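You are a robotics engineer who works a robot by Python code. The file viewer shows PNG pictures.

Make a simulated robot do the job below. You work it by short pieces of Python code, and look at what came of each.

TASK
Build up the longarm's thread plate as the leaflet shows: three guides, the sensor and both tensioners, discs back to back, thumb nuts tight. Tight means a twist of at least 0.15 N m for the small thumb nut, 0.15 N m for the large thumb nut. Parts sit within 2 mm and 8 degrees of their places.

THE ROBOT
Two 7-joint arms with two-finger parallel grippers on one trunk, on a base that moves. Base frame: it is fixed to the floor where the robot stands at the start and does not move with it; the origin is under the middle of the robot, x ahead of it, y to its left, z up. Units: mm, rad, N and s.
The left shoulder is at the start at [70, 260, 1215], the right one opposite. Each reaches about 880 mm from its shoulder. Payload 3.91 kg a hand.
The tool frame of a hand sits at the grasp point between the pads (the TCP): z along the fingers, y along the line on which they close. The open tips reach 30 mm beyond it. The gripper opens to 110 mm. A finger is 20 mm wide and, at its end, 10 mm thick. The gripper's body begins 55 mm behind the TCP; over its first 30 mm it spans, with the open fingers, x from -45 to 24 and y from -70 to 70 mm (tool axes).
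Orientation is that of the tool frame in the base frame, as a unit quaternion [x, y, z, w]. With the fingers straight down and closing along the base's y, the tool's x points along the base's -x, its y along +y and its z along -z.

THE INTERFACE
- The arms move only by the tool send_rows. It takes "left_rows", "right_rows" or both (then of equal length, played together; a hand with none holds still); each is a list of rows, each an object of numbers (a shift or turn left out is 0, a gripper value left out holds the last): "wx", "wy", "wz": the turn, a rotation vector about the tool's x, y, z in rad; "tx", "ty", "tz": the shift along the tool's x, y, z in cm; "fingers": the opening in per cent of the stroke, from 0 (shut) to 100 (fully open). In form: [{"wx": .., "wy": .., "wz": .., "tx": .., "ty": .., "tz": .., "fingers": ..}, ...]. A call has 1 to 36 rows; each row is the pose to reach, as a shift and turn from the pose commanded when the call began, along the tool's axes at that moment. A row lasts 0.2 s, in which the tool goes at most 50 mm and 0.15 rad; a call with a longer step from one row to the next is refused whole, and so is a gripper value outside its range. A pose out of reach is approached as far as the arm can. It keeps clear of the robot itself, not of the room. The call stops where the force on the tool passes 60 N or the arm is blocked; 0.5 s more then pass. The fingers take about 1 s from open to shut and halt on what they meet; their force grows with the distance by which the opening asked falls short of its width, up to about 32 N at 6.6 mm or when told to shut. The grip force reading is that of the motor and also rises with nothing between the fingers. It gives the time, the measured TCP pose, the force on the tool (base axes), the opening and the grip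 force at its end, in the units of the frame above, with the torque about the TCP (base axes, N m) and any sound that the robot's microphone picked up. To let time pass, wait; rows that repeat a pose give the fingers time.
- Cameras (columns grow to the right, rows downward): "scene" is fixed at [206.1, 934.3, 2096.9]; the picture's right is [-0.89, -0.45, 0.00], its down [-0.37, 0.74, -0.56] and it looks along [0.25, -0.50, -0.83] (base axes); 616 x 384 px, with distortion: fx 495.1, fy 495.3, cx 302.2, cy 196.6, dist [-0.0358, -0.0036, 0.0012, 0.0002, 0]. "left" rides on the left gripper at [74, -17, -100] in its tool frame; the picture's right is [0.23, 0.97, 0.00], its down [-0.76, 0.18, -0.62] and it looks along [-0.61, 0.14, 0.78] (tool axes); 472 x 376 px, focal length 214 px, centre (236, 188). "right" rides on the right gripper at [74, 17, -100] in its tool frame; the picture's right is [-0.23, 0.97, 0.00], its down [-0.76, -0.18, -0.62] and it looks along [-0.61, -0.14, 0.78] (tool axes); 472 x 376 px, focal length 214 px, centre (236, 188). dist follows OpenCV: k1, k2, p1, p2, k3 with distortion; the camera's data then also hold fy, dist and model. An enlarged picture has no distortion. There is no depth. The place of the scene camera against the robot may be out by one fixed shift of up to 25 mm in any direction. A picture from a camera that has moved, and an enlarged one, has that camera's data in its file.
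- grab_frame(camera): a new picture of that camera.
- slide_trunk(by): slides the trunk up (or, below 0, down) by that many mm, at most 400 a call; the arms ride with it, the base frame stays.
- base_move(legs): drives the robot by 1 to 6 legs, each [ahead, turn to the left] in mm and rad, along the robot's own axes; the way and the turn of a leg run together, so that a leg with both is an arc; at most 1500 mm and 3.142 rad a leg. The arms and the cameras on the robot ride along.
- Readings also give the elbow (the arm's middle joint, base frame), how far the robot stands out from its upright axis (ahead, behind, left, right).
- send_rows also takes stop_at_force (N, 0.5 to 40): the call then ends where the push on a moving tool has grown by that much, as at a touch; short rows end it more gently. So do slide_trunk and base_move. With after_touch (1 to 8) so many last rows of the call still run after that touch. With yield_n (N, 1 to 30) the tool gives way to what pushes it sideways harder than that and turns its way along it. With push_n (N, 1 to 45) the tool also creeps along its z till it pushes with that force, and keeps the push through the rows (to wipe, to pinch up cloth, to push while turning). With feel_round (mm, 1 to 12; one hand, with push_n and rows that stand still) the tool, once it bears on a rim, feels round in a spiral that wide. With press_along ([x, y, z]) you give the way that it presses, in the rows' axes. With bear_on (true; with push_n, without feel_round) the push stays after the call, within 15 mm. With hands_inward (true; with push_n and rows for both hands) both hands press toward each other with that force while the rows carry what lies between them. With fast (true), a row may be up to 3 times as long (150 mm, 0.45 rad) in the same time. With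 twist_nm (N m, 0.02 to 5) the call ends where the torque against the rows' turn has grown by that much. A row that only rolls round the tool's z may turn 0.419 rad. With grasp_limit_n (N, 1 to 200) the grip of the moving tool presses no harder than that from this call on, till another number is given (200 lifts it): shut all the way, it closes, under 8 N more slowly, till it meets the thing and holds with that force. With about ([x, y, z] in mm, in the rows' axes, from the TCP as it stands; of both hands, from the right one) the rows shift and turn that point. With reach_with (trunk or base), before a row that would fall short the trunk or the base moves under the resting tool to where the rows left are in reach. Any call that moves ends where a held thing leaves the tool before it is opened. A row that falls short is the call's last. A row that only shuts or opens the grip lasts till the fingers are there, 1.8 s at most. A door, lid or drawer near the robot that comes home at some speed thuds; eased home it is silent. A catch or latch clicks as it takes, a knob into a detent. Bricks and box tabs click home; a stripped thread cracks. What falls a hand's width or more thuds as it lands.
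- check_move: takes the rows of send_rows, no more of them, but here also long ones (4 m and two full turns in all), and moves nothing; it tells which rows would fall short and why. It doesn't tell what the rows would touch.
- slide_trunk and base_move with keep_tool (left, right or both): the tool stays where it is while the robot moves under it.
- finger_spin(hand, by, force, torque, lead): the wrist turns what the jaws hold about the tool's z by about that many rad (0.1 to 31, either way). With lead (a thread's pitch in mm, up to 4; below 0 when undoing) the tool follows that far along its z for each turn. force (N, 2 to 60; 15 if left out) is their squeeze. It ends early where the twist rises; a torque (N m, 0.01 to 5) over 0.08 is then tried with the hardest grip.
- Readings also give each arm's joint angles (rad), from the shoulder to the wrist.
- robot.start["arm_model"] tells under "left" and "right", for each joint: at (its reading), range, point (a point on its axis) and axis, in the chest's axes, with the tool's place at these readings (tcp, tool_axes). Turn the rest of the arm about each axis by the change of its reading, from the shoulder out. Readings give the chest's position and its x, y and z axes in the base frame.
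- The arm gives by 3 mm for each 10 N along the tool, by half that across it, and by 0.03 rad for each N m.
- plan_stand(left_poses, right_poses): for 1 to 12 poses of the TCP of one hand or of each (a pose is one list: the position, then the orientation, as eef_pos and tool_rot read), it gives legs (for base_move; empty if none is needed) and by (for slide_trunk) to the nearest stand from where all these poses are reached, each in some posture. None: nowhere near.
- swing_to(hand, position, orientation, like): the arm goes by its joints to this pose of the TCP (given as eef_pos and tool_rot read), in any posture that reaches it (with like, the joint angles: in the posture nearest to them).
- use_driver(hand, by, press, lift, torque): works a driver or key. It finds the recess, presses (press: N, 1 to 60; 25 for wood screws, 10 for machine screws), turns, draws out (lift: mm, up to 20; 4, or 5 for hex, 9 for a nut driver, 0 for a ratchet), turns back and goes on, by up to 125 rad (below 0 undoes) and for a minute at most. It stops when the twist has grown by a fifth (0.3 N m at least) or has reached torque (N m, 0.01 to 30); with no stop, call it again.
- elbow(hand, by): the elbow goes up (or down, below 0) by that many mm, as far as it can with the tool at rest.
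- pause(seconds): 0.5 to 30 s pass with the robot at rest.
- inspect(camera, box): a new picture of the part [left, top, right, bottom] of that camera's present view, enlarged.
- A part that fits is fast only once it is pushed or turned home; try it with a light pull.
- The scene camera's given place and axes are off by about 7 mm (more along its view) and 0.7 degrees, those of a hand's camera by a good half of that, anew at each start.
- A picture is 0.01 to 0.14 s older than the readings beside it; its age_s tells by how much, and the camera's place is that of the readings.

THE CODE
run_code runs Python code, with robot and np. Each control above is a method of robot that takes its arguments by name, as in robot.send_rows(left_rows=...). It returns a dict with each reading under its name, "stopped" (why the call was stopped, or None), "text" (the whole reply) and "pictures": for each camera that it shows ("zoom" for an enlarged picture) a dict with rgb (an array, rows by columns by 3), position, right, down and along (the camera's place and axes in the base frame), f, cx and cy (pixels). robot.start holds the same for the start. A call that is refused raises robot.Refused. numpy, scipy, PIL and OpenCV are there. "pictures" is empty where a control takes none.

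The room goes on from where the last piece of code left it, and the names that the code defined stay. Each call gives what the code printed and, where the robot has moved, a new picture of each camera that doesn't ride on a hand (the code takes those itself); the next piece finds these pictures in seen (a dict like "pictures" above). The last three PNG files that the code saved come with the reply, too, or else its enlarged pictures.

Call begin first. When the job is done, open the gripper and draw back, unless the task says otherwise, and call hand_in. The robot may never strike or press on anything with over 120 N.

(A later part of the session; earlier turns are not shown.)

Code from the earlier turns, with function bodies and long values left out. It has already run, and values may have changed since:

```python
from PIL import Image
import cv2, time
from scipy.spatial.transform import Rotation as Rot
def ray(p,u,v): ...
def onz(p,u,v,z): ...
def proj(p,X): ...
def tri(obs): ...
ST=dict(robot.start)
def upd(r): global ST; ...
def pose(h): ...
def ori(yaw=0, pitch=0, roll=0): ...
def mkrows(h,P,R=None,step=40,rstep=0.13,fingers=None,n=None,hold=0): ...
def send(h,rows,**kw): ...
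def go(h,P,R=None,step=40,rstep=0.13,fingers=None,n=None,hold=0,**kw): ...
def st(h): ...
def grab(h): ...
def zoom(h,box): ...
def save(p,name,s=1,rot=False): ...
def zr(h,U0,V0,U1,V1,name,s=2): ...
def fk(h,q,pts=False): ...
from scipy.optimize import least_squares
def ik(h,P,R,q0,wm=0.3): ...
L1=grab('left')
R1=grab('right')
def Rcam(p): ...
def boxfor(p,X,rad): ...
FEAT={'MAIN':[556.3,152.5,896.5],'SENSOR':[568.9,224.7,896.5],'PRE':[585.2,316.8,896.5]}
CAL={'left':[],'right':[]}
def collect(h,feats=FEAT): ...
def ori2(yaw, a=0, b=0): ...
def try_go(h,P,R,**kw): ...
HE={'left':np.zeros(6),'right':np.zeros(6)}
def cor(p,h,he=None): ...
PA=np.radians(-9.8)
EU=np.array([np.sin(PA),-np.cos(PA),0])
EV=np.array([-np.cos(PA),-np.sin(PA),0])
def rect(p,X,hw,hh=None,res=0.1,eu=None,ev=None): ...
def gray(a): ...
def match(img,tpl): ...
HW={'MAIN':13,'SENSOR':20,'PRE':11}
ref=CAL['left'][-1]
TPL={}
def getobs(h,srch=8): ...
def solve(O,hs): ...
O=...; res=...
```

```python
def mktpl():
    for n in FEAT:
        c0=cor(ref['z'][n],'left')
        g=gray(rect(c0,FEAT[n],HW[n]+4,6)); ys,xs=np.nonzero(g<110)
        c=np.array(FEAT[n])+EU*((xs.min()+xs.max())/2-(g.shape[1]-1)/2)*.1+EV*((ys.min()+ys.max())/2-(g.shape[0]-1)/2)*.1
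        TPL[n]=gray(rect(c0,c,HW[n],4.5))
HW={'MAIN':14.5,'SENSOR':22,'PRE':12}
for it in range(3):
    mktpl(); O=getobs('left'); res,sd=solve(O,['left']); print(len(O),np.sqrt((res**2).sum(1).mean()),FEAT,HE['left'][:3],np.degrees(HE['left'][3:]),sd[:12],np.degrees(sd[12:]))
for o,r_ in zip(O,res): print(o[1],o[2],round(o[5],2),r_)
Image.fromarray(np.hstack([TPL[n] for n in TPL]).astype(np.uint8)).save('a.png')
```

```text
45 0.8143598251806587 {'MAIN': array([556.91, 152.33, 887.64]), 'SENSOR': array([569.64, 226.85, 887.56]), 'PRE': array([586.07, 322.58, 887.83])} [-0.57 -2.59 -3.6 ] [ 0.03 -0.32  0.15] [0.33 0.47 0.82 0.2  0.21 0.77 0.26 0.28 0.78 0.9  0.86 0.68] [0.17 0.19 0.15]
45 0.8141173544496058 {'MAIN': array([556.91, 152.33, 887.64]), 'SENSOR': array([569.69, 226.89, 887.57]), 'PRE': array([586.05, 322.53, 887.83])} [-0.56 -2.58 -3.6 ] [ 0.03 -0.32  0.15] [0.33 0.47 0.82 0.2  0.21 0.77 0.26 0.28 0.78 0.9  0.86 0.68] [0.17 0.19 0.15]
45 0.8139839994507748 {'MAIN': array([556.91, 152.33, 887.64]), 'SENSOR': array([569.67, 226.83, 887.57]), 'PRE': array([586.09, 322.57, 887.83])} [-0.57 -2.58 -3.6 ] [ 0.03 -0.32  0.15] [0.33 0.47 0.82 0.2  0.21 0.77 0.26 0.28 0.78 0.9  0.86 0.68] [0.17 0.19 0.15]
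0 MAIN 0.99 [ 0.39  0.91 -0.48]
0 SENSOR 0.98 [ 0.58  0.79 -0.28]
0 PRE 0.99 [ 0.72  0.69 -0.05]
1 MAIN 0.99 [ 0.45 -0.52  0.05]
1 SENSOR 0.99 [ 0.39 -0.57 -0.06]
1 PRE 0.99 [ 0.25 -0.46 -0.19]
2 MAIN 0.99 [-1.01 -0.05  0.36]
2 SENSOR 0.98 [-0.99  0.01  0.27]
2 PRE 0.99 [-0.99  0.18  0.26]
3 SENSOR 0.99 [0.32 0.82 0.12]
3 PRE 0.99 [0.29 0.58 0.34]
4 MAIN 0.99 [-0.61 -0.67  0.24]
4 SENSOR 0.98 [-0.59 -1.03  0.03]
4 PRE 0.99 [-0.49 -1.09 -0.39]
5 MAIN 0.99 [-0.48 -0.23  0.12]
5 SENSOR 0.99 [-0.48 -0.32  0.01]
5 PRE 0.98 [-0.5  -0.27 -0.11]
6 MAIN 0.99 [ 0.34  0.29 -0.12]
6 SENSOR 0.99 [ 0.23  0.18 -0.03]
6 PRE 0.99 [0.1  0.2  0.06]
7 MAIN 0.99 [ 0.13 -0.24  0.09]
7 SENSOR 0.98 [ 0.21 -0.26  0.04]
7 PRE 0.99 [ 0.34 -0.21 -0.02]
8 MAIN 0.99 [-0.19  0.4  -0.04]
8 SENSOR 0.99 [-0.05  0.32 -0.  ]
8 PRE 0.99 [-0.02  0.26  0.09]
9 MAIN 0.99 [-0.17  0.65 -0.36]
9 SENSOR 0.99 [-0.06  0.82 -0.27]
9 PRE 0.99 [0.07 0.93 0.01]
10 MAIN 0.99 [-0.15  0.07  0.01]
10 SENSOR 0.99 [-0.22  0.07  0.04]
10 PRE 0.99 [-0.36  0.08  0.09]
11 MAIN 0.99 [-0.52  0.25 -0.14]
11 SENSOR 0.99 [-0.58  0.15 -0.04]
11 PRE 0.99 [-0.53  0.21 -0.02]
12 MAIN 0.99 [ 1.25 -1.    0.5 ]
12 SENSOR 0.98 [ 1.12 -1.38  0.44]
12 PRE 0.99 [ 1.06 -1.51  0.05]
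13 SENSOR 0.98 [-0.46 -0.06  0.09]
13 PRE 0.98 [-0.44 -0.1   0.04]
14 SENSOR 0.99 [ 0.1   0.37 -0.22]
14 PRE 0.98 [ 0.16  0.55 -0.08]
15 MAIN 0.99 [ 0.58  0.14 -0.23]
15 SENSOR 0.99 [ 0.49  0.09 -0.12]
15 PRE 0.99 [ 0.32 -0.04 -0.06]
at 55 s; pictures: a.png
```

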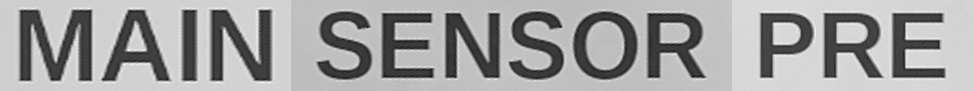

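```python
def visoff(h,n='SENSOR'):
    p=cor(grab(h),h); b,uv,d=boxfor(p,FEAT[n],26); z=zoom(h,b); c=cor(z,h)
    dx,dy,mx=match(gray(rect(c,FEAT[n],HW[n]+4,8.5)),TPL[n]); 
    return np.array(z['position']),EU*dx*.1+EV*dy*.1,z
def rel(h,d,hold=2,**kw):
    p,R=pose(h); return go(h,p+np.array(d,float),R,hold=hold,**kw)
c0,o0,z=visoff('left'); cum=np.zeros(3); R00=Rcam(z)
for d in [[0,0,0],[0,0,0],[.5,0,0],[.5,0,0],[.5,0,0],[2,0,0],[-.5,0,0],[-.5,0,0],[-.5,0,0],[-2,0,0],[0,.5,0],[0,.5,0],[0,2,0],[0,-.5,0],[0,-.5,0],[0,-2,0],[0,0,10],[0,0,-10],[20,0,0],[-20,0,0],[0,20,0],[0,-20,0]]:
    rel('left',d); cum+=d; c,o,z=visoff('left'); print(cum,'read',c-c0,'drot',Rot.from_matrix(Rcam(z)@R00.T).as_rotvec()*1000,'featoff',o[:2])
Image.new('RGB',(8,8)).save('a.png')
```

```text
[0. 0. 0.] read [-0.3 -0.4  0.1] drot [ 0.49 -0.12  1.02] featoff [-0.55 -0.18]
[0. 0. 0.] read [-0.3 -0.4  0.1] drot [ 0.52 -0.19  1.11] featoff [-0.53 -0.08]
[0.5 0.  0. ] read [-0.3 -0.4  0.1] drot [ 0.52 -0.19  1.06] featoff [-0.55 -0.13]
[1. 0. 0.] read [-0.3 -0.4  0.1] drot [ 0.52 -0.19  0.99] featoff [-0.54 -0.12]
[1.5 0.  0. ] read [ 1.1  1.  -0.2] drot [-1.34  0.48  1.9 ] featoff [ 0.09 -0.48]
[3.5 0.  0. ] read [ 1.7  0.1 -1.1] drot [1.81 0.52 2.89] featoff [-1.52 -0.27]
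[3. 0. 0.] read [ 1.8 -1.1 -0.9] drot [-0.21  0.1   0.59] featoff [-0.79 -1.25]
[2.5 0.  0. ] read [ 1.8 -1.1 -1. ] drot [-0.18  0.24  0.56] featoff [-0.81 -1.29]
[2. 0. 0.] read [1.9 0.6 0.3] drot [-0.92  0.29  1.23] featoff [ 0.37 -0.07]
[0. 0. 0.] read [-1.  -0.1 -0.3] drot [ 0.7  -1.69  3.03] featoff [ 0.23 -0.16]
[0.  0.5 0. ] read [-2.2  0.2 -1.9] drot [0.57 0.29 2.86] featoff [-0.81 -0.49]
[0. 1. 0.] read [-0.9  1.8 -1.8] drot [0.64 0.3  2.32] featoff [-0.23 -0.19]
[0. 3. 0.] read [-0.5  3.3  0.4] drot [ 1.74 -0.69  1.02] featoff [ 0.27 -0.49]
[0.  2.5 0. ] read [-1.   2.6  1.2] drot [0.2  0.93 2.59] featoff [-1.09 -0.36]
[0. 2. 0.] read [ 1.1  2.2 -0.6] drot [ 0.43 -1.31  1.52] featoff [ 1.28 -0.51]
[0. 0. 0.] read [-1.8  1.2 -0.2] drot [ 1.11 -0.3   4.35] featoff [-1.22  0.19]
[ 0.  0. 10.] read [-1.7  0.7  9.9] drot [-0.02  0.62  3.33] featoff [-1.65 -0.31]
[0. 0. 0.] read [0.5 1.  0. ] drot [0.59 0.09 1.89] featoff [-0.71 -0.25]
[20.  0.  0.] read [19.5  0.4  0.5] drot [-1.46 -0.27  2.21] featoff [ 0.58 -1.73]
[0. 0. 0.] read [-0.8  1.7  0.4] drot [ 0.28 -0.25  2.34] featoff [-1.09 -0.52]
[ 0. 20.  0.] read [-1.3 20.6  0.3] drot [-1.19 -0.58  3.37] featoff [-0.19 -0.63]
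[0. 0. 0.] read [-1.5  1.3  0.3] drot [ 1.18 -0.25  1.97] featoff [-0.41  0.32]
at 71 s; pictures: scene, a.png
```

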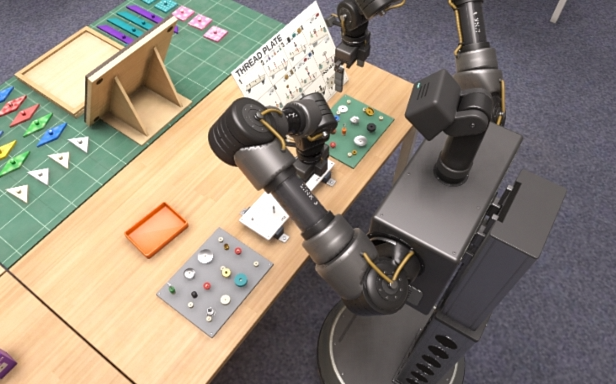

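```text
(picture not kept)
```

```python
CM={}
def reset(h): p,R=pose(h); CM[h]=[p,R,1]
def fuse(h):
    p,R=pose(h); c=CM[h]; c[2]+=1; g=max(1/c[2],0.2)
    if np.linalg.norm(p-c[0])>5 or (R*c[1].inv()).magnitude()>0.03: print('cmd mismatch',h,p-c[0],(R*c[1].inv()).as_rotvec()); reset(h); return
    c[0]=c[0]+g*(p-c[0]); c[1]=Rot.from_rotvec(g*(R*c[1].inv()).as_rotvec())*c[1]
def cpose(h): return CM[h][0].copy(),CM[h][1]
def mkrows(h,P,R=None,step=40,rstep=0.13,fingers=None,n=None,hold=0):
    p0,R0=cpose(h)
    if R is None: R=R0
    d=R0.inv().apply(np.array(P,float)-p0); w=(R0.inv()*R).as_rotvec()
    if n is None: n=int(max(1,np.ceil(np.linalg.norm(d)/step),np.ceil(np.linalg.norm(w)/rstep)))
    rows=[]
    for i in list(range(1,n+1))+[n]*hold:
        s=i/n
        r=dict(tx=d[0]*s/10,ty=d[1]*s/10,tz=d[2]*s/10,wx=w[0]*s,wy=w[1]*s,wz=w[2]*s)
        if fingers is not None: r['fingers']=fingers
        rows.append({k:float(v) for k,v in r.items()})
    return rows
LAST=None
def send(h,rows,nofuse=False,**kw):
    global LAST
    r=LAST=upd(robot.send_rows(**{h+'_rows':rows},**kw))
    if r['stopped']: print('STOPPED:',r['stopped'])
    if r['stopped'] or 'push_n' in kw or 'yield_n' in kw: reset(h)
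    else:
        l=rows[-1]; p0,R0=cpose(h)
        CM[h][0]=p0+R0.apply([10*l.get(k,0) for k in('tx','ty','tz')]); CM[h][1]=R0*Rot.from_rotvec([l.get(k,0) for k in('wx','wy','wz')])
        if not nofuse: fuse(h)
    return r
def go(h,P,R=None,step=40,rstep=0.13,fingers=None,n=None,hold=2,**kw):
    return send(h,mkrows(h,P,R,step,rstep,fingers,n,hold),**kw)
def rel(h,d,hold=2,**kw):
    p,R=cpose(h); return go(h,p+np.array(d,float),R,hold=hold,**kw)
def try_go(h,P,R,**kw):
    rows=mkrows(h,P,R); t=robot.check_move(**{h+'_rows':rows})['text']
    if 'every row is in reach' not in t: print('SKIP',P,t[:200]); return False
    go(h,P,R,**kw); return True
reset('left');reset('right')
go('left',[620,400,1050],ori(171)); go('left',[660,560,1030],ori(171)); st('left')
G1=grab('left'); save(G1,'a.png',2)
save(zoom('left',[130,0,270,110]),'b.png',2); save(zoom('left',[220,30,360,140]),'c.png',2)
```

```text
left pos [ 661.6  560.1 1029.8] zaxis [0.0, 0.0, -1.0] yaw 170.9 F [0.1, 0.2, 0.2] T [-0.03, 0.0, 0.01] w 110.1 gf 0.1 t 74.7
at 75 s; pictures: scene, a.png, b.png, c.png
```

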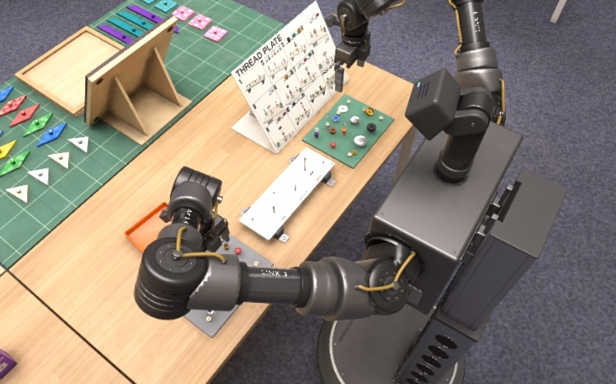

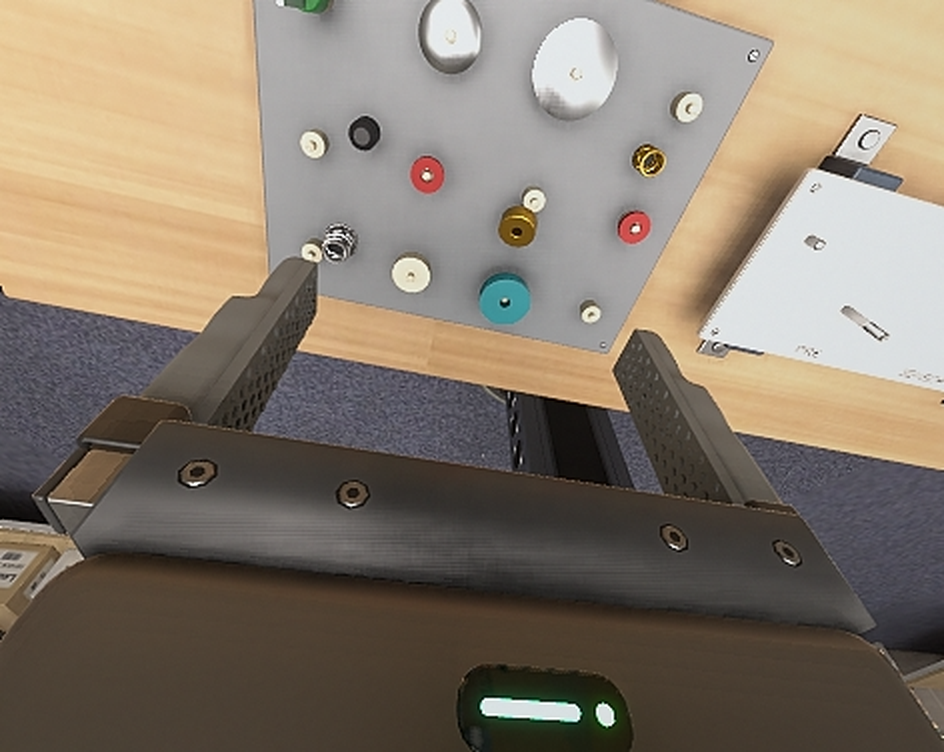

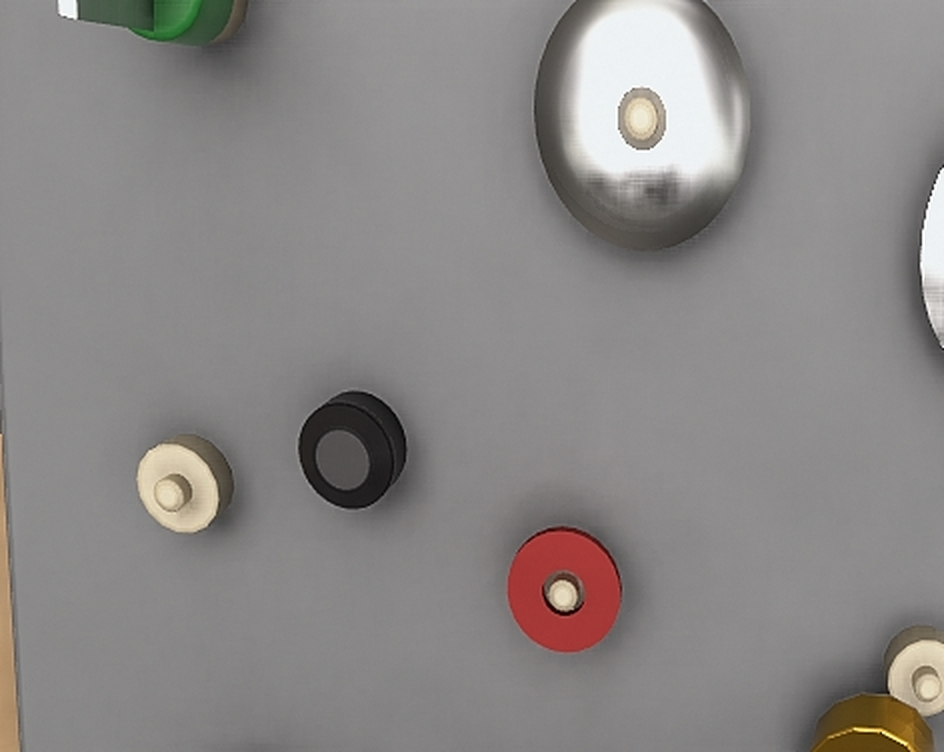

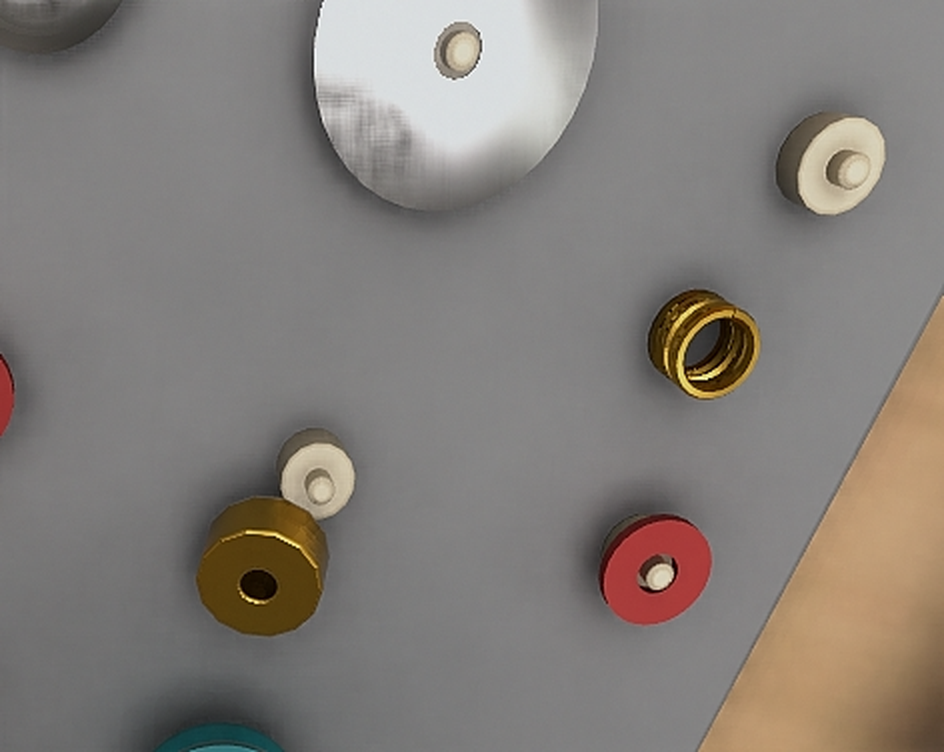

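```python
c=cor(G1,'left')
GR={}
for n,(u,v,z) in dict(sdish=(450,35,870),ldish=(576,74,870),pegA=(687,107,868),bspring=(651,162,868),felt1=(634,228,871),pegB=(591,312,868),teal=(505,300,875),bnut=(517,229,872),pegC=(534,200,868),felt2=(427,175,871),cream=(411,275,871),cap=(364,134,872),pegD=(313,144,868),cone=(339,243,870),pegE=(311,251,868),green=(305,-8,875),sA=(753,55,859),sB=(603,345,859)).items():
    GR[n]=onz(c,u/2,v/2,z); print(n,GR[n])
VW={'grey':[],'green':[],'plate':[]}
def survey(h,key,objs,rad=24):
    p=grab(h); c=cor(p,h); e=dict(h=h,full=p,z={})
    for n,X in objs.items():
        b,uv,d=boxfor(c,X,rad)
        if d>30 and 12<uv[0]<460 and 8<uv[1]<215: e['z'][n]=zoom(h,b)
    VW[key].append(e); return list(e['z'])
survey('left','grey',GR)
for P,R in [([680,570,1000],ori2(171,-15)),([640,560,980],ori2(110)),([640,560,980],ori2(240)),([690,560,960],ori2(171,25)),([640,620,960],ori2(255,30))]:
    if try_go('left',P,R): print(P,np.array(ST['left_eef_pos'])-P,survey('left','grey',GR))
def sheet(ims,name,cols=4,s=1.0,labels=None):
    ims=[np.asarray(i['rgb'] if isinstance(i,dict) else i).astype(np.uint8) for i in ims]
    H=max(i.shape[0] for i in ims);W=max(i.shape[1] for i in ims); rows=(len(ims)+cols-1)//cols
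    out=np.zeros((rows*H,min(cols,len(ims))*W,3),np.uint8)
    for k,i in enumerate(ims):
        y,x=k//cols*H,k%cols*W; out[y:y+i.shape[0],x:x+i.shape[1]]=i
        if labels: cv2.putText(out,str(labels[k]),(x+4,y+16),cv2.FONT_HERSHEY_SIMPLEX,.55,(255,0,255),2)
    im=Image.fromarray(out)
    if s!=1: im=im.resize((int(im.width*s),int(im.height*s)),Image.LANCZOS)
    im.save(name)
sheet([e['full'] for e in VW['grey']],'a.png',3)
e=VW['grey'][-2]; sheet(list(e['z'].values()),'b.png',5,0.7,list(e['z']))
e=VW['grey'][-1]; sheet(list(e['z'].values()),'c.png',5,0.7,list(e['z']))
```

```text
sdish [740.41 577.97 870.  ]
ldish [729.27 514.9  870.  ]
pegA [719.   453.79 868.  ]
bspring [692.05 464.   868.  ]
felt1 [656.03 463.59 871.  ]
pegB [595.23 474.74 868.  ]
teal [604.3  536.57 875.  ]
bnut [651.09 534.38 872.  ]
pegC [667.42 526.11 868.  ]
felt2 [677.77 588.85 871.  ]
cream [616.23 599.32 871.  ]
cap [696.19 622.25 872.  ]
pegD [688.79 651.49 868.  ]
cone [634.33 643.8  870.  ]
pegE [627.05 662.88 868.  ]
green [751.25 642.72 875.  ]
sA [742.35 425.08 859.  ]
sB [562.4  455.64 859.  ]
[680, 570, 1000] [ 1.3 -0.8 -0.4] ['ldish', 'pegA', 'bspring', 'felt1', 'pegB', 'teal', 'bnut', 'pegC', 'felt2', 'cream', 'cap', 'pegD', 'cone', 'pegE', 'sB']
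[640, 560, 980] [ 0.  -1.1 -0.2] ['sdish', 'pegB', 'teal', 'bnut', 'pegC', 'felt2', 'cream', 'cap', 'pegD', 'cone', 'pegE', 'green', 'sB']
[640, 560, 980] [ 0.5 -0.3 -0.8] ['sdish', 'ldish', 'pegA', 'bspring', 'felt1', 'pegB', 'teal', 'bnut', 'pegC', 'felt2', 'cream', 'cap', 'cone', 'sA', 'sB']
[690, 560, 960] [0.5 2.2 2. ] ['sdish', 'ldish', 'pegA', 'bspring', 'felt1', 'bnut', 'pegC', 'felt2', 'cap', 'pegD', 'green', 'sA']
[640, 620, 960] [ 0.   0.9 -0.5] ['sdish', 'felt2', 'cream', 'cap', 'pegD', 'cone', 'pegE', 'green']
at 88 s; pictures: scene, a.png, b.png, c.png
```

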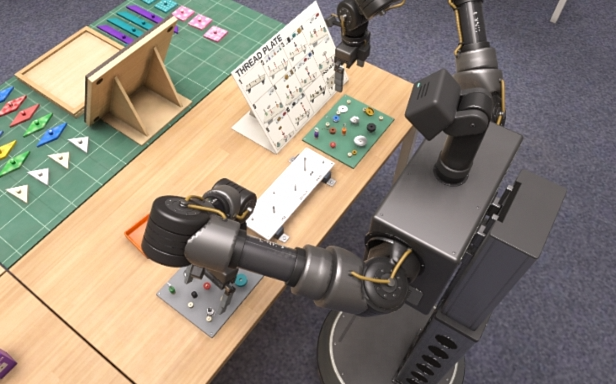

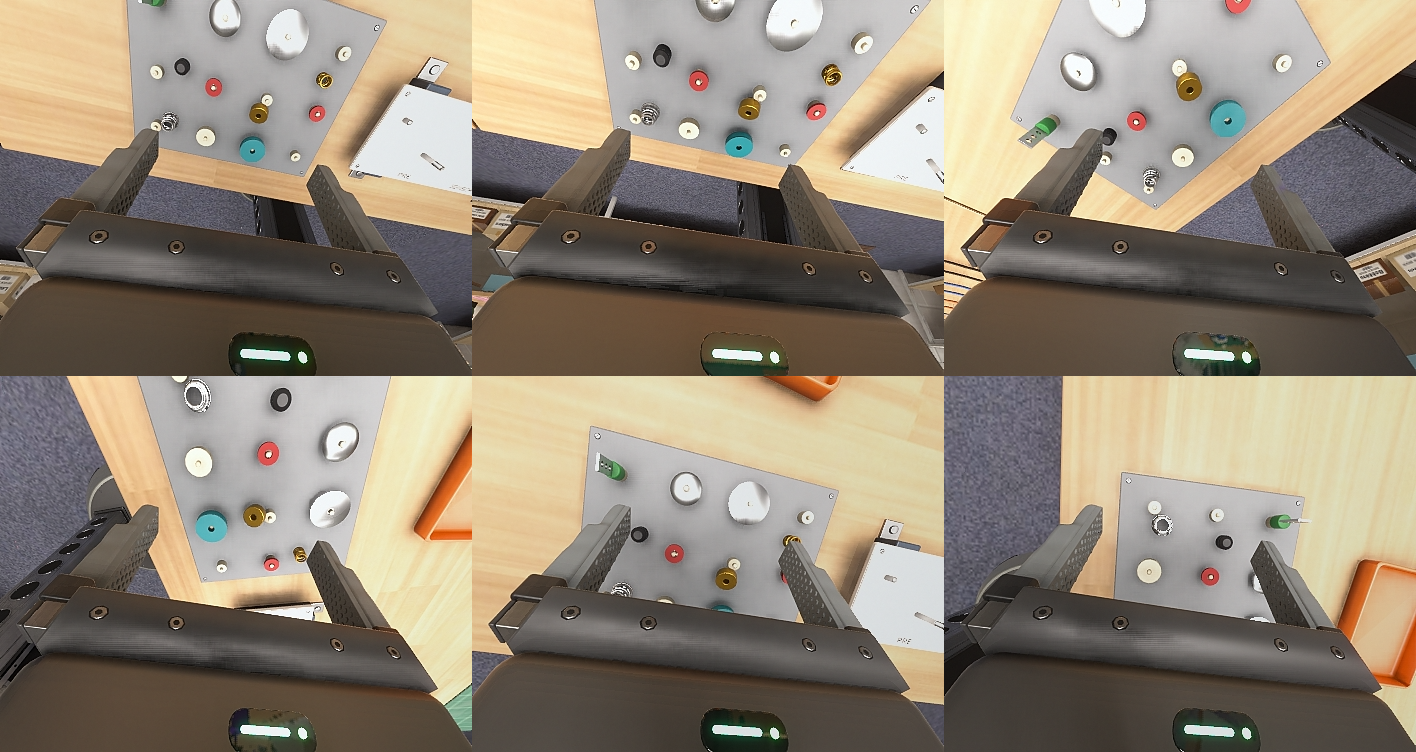

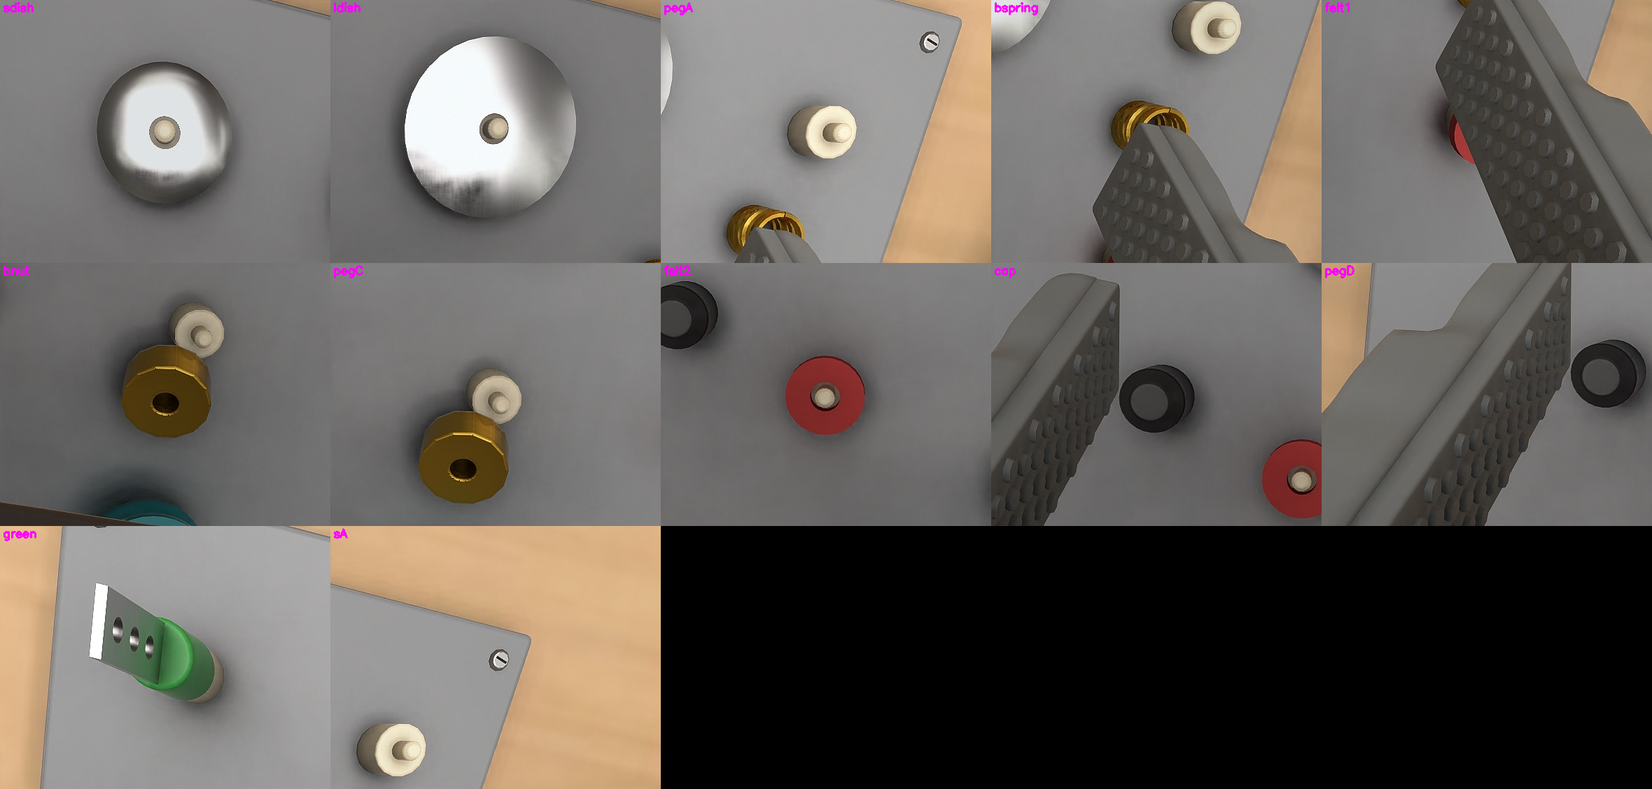

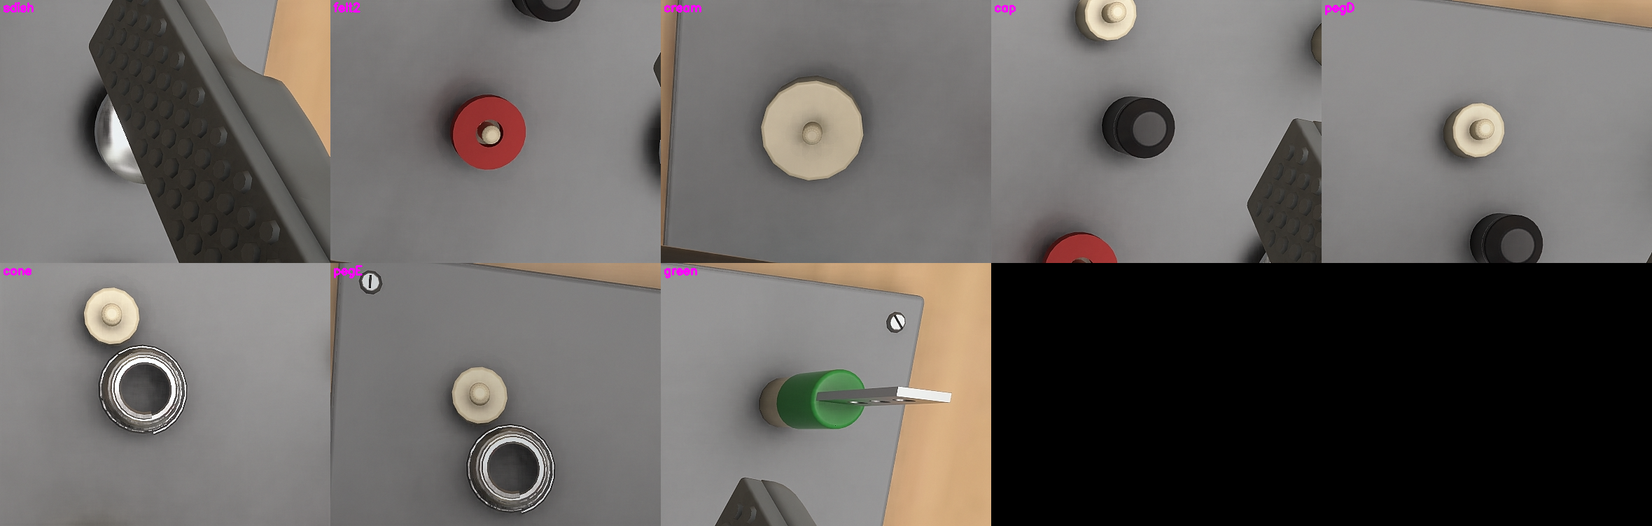

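```python
go('left',[640,640,990],ori(255))
for P,R in [([660,640,955],ori2(255,-45)),([700,560,965],ori2(215,-45))]:
    if try_go('left',P,R): print(P,np.array(ST['left_eef_pos'])-P,survey('left','grey',GR)); print(ST['left_joint angles'])
sheet([e['full'] for e in VW['grey'][-2:]],'a.png',3,1.5)
e=VW['grey'][-2]; sheet(list(e['z'].values()),'b.png',5,0.7,list(e['z']))
e=VW['grey'][-1]; sheet(list(e['z'].values()),'c.png',5,0.7,list(e['z']))
```

```text
[660, 640, 955] [ 1.7 -1.5  0.1] ['sdish', 'ldish', 'pegA', 'bspring', 'felt1', 'pegB', 'teal', 'bnut', 'pegC', 'felt2', 'cream', 'cap', 'pegD', 'cone', 'pegE', 'green', 'sA', 'sB']
[1.78, 1.169, -2.098, 1.644, -0.916, 0.787, 0.452]
[700, 560, 965] [-0.2  0.4  0.1] ['ldish', 'pegA', 'bspring', 'felt1', 'pegB', 'teal', 'bnut', 'pegC', 'felt2', 'cream', 'sA', 'sB']
[1.82, 0.539, -2.417, 1.229, -1.154, 1.204, -0.274]
at 94 s; pictures: scene, a.png, b.png, c.png
```

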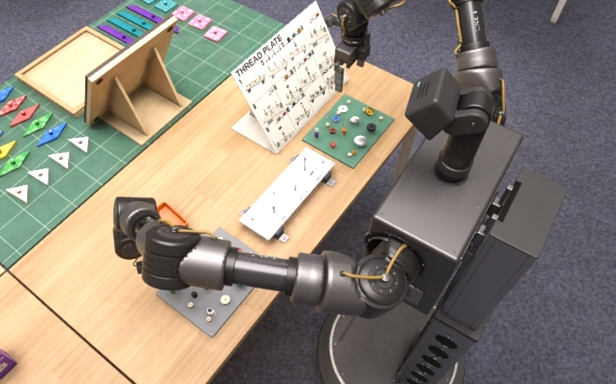

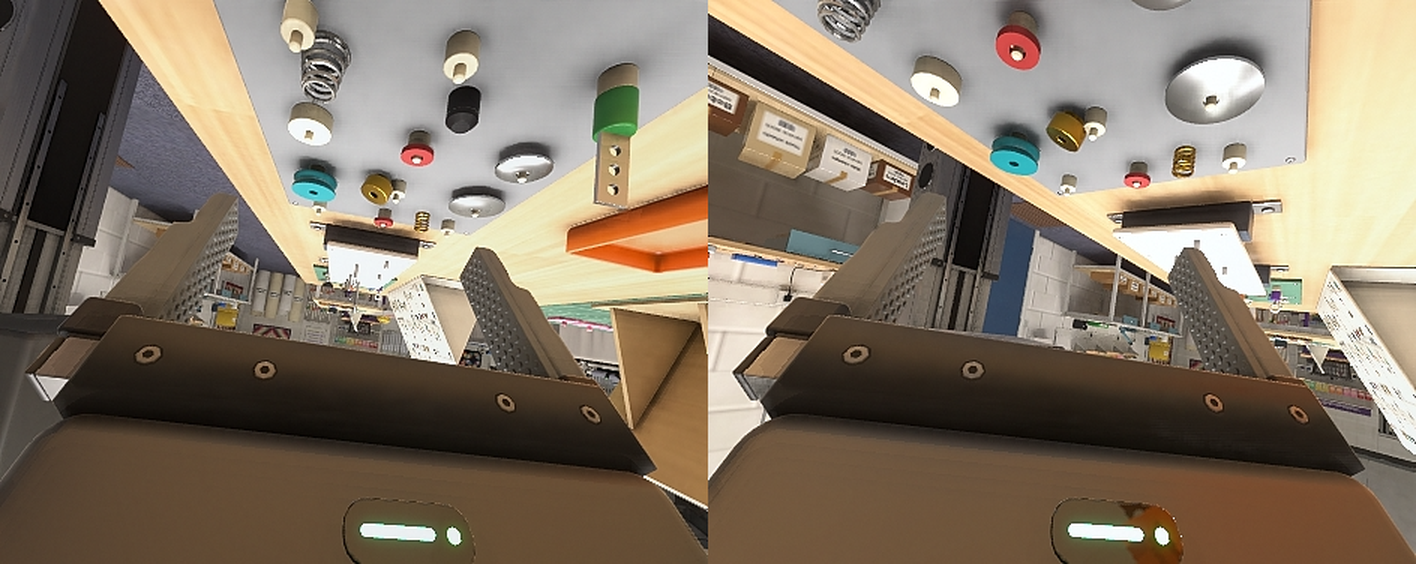

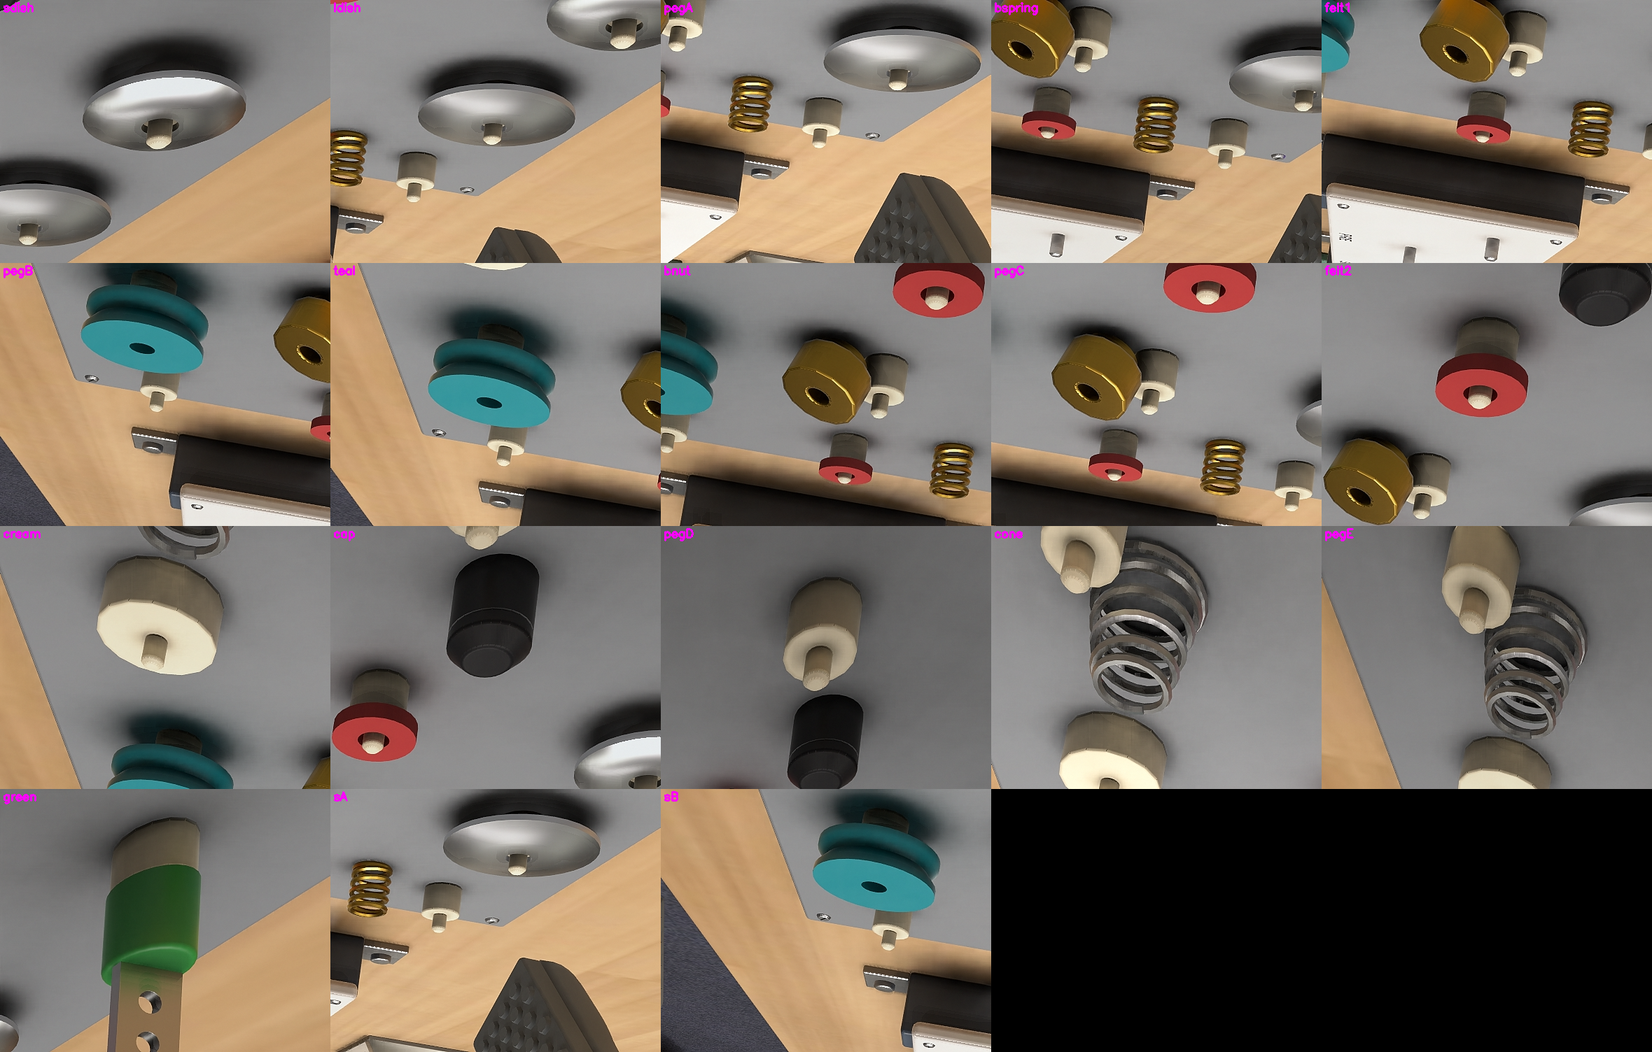

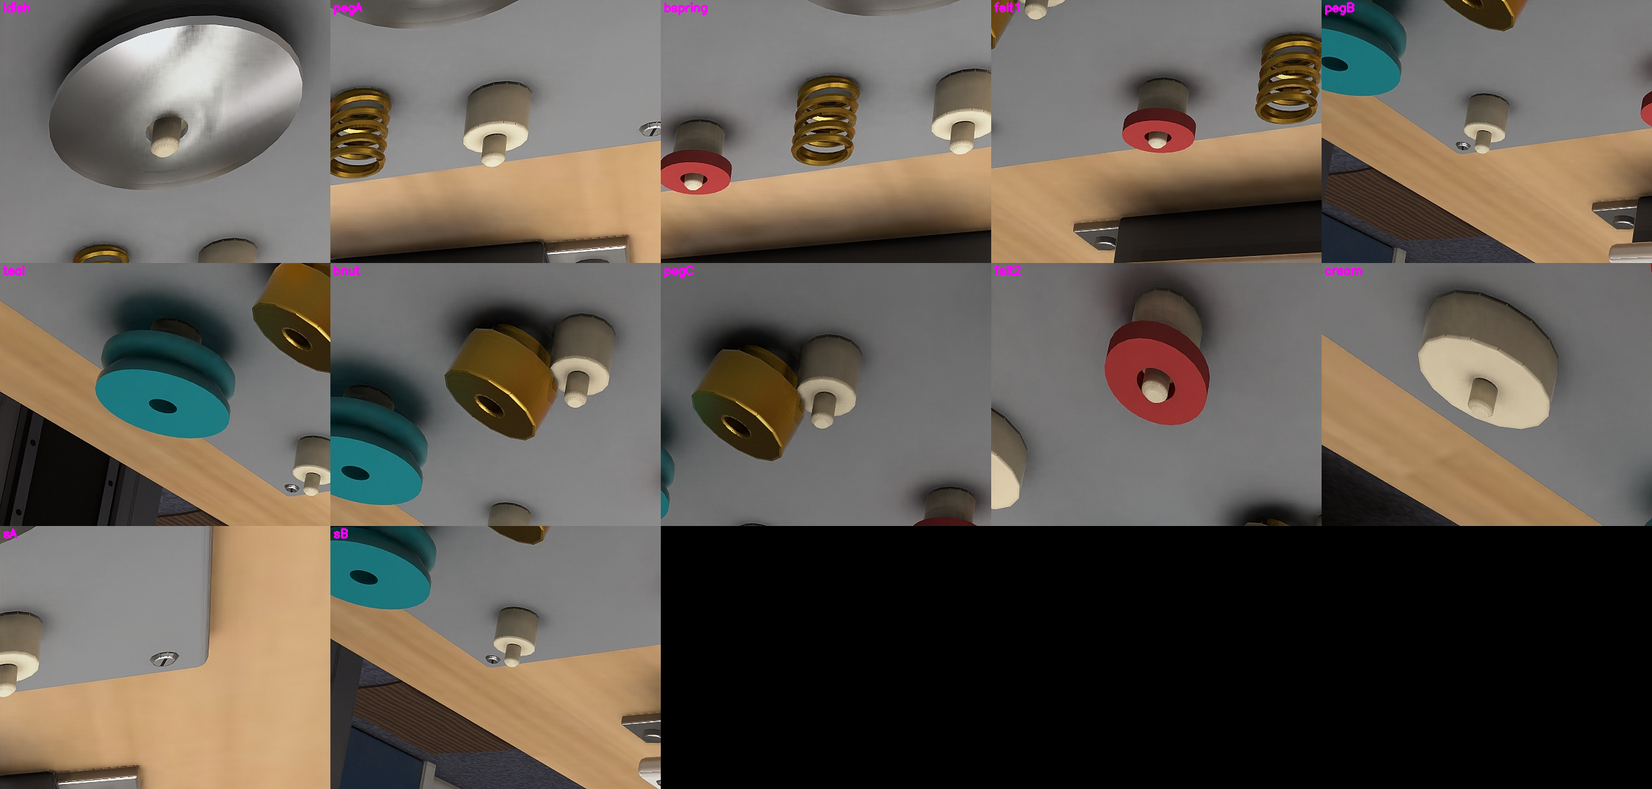

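```python
go('left',[650,600,1030],ori(171))
go('right',[570,100,1100],ori(171))
for P,R in [([575,190,1070],ori2(171)),([575,190,1015],ori2(171)),([560,170,1015],ori2(215)),([570,190,1020],ori2(255)),([570,190,1040],ori2(255,20,0)),([590,200,1040],ori2(235,0,-20)),([550,200,1090],ori2(215)),([520,200,1040],ori2(171,20)),([610,200,1040],ori2(171,-18)),([570,170,1040],ori2(171,0,18)),([570,220,1015],ori2(130)),([570,200,1020],ori2(90)),([570,200,1080],ori2(90)),([570,170,1040],ori2(100,15,-12)),([550,160,1010],ori2(140)),([530,200,1015],ori2(171))]:
    if try_go('right',P,R): print(P,np.array(ST['right_eef_pos'])-P,collect('right'))
Image.new('RGB',(8,8)).save('a.png')
for it in range(2):
    mktpl(); O=getobs('left')+getobs('right'); res,sd=solve(O,['left','right']); print(len(O),np.sqrt((res**2).sum(1).mean()),FEAT,[(HE[h][:3],np.degrees(HE[h][3:])) for h in HE])
```

```text
[575, 190, 1070] [ 0.1 -1.1 -0.2] ['MAIN', 'SENSOR', 'PRE']
[575, 190, 1015] [-0.1 -0.1  0.7] ['MAIN', 'SENSOR', 'PRE']
[560, 170, 1015] [2.4 0.4 1.8] ['MAIN', 'SENSOR', 'PRE']
[570, 190, 1020] [0.3 0.7 1.4] ['MAIN', 'SENSOR']
[570, 190, 1040] [0.7 0.1 0.3] ['MAIN', 'SENSOR', 'PRE']
[590, 200, 1040] [-1.4  0.9  0.4] ['MAIN', 'SENSOR', 'PRE']
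[550, 200, 1090] [-0.4  0.4  0.6] ['MAIN', 'SENSOR', 'PRE']
[520, 200, 1040] [-0.2 -0.1  1.1] ['MAIN', 'SENSOR', 'PRE']
[610, 200, 1040] [ 0.7 -0.2 -0.8] ['MAIN', 'SENSOR', 'PRE']
[570, 170, 1040] [ 0.6  0.2 -0.6] ['MAIN', 'SENSOR', 'PRE']
[570, 220, 1015] [-1.   0.2  0.5] ['MAIN', 'SENSOR', 'PRE']
[570, 200, 1020] [0.8 0.7 0.7] ['MAIN', 'SENSOR', 'PRE']
[570, 200, 1080] [-1.  -1.3  0.3] ['MAIN', 'SENSOR', 'PRE']
[570, 170, 1040] [-0.1  0.3 -0.1] ['MAIN', 'SENSOR']
[550, 160, 1010] [1.3 0.7 0.7] ['MAIN', 'SENSOR', 'PRE']
[530, 200, 1015] [ 0.3 -0.3 -0.1] ['MAIN', 'SENSOR', 'PRE']
89 0.8571984332014733 {'MAIN': array([557.07, 153.05, 888.75]), 'SENSOR': array([569.83, 227.21, 888.83]), 'PRE': array([586.22, 322.42, 888.59])} [(array([-0.24, -2.5 , -3.34]), array([ 0.03, -0.42,  0.17])), (array([ 6.19, -3.67, -0.12]), array([-0.23, -0.69,  0.29]))]
90 0.8901350476389237 {'MAIN': array([557.1 , 153.05, 888.84]), 'SENSOR': array([569.84, 227.18, 888.96]), 'PRE': array([586.21, 322.35, 889.05])} [(array([-0.24, -2.31, -3.36]), array([ 0.05, -0.42,  0.15])), (array([ 5.67, -3.21, -0.22]), array([-0.15, -0.59,  0.34]))]
at 124 s; pictures: scene, a.png
```

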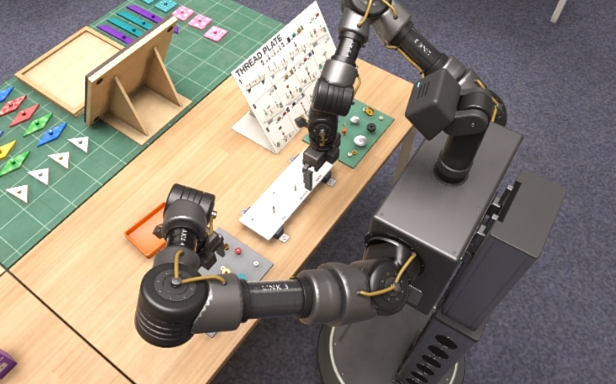

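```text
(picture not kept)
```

```python
go('right',[560,50,1050],ori(171)); go('right',[590,-85,1040],ori(171)); st('right')
G2=grab('right'); save(G2,'a.png',2)
save(zoom('right',[130,0,270,110]),'b.png',2); save(zoom('right',[240,0,380,110]),'c.png',2)
```

```text
right pos [ 590.1  -83.6 1040. ] zaxis [-0.0, -0.002, -1.0] yaw 171.2 F [-0.7, 0.7, -0.2] T [0.03, -0.01, 0.01] w 109.8 gf 0.1 t 128.3
at 128 s; pictures: scene, a.png, b.png, c.png
```

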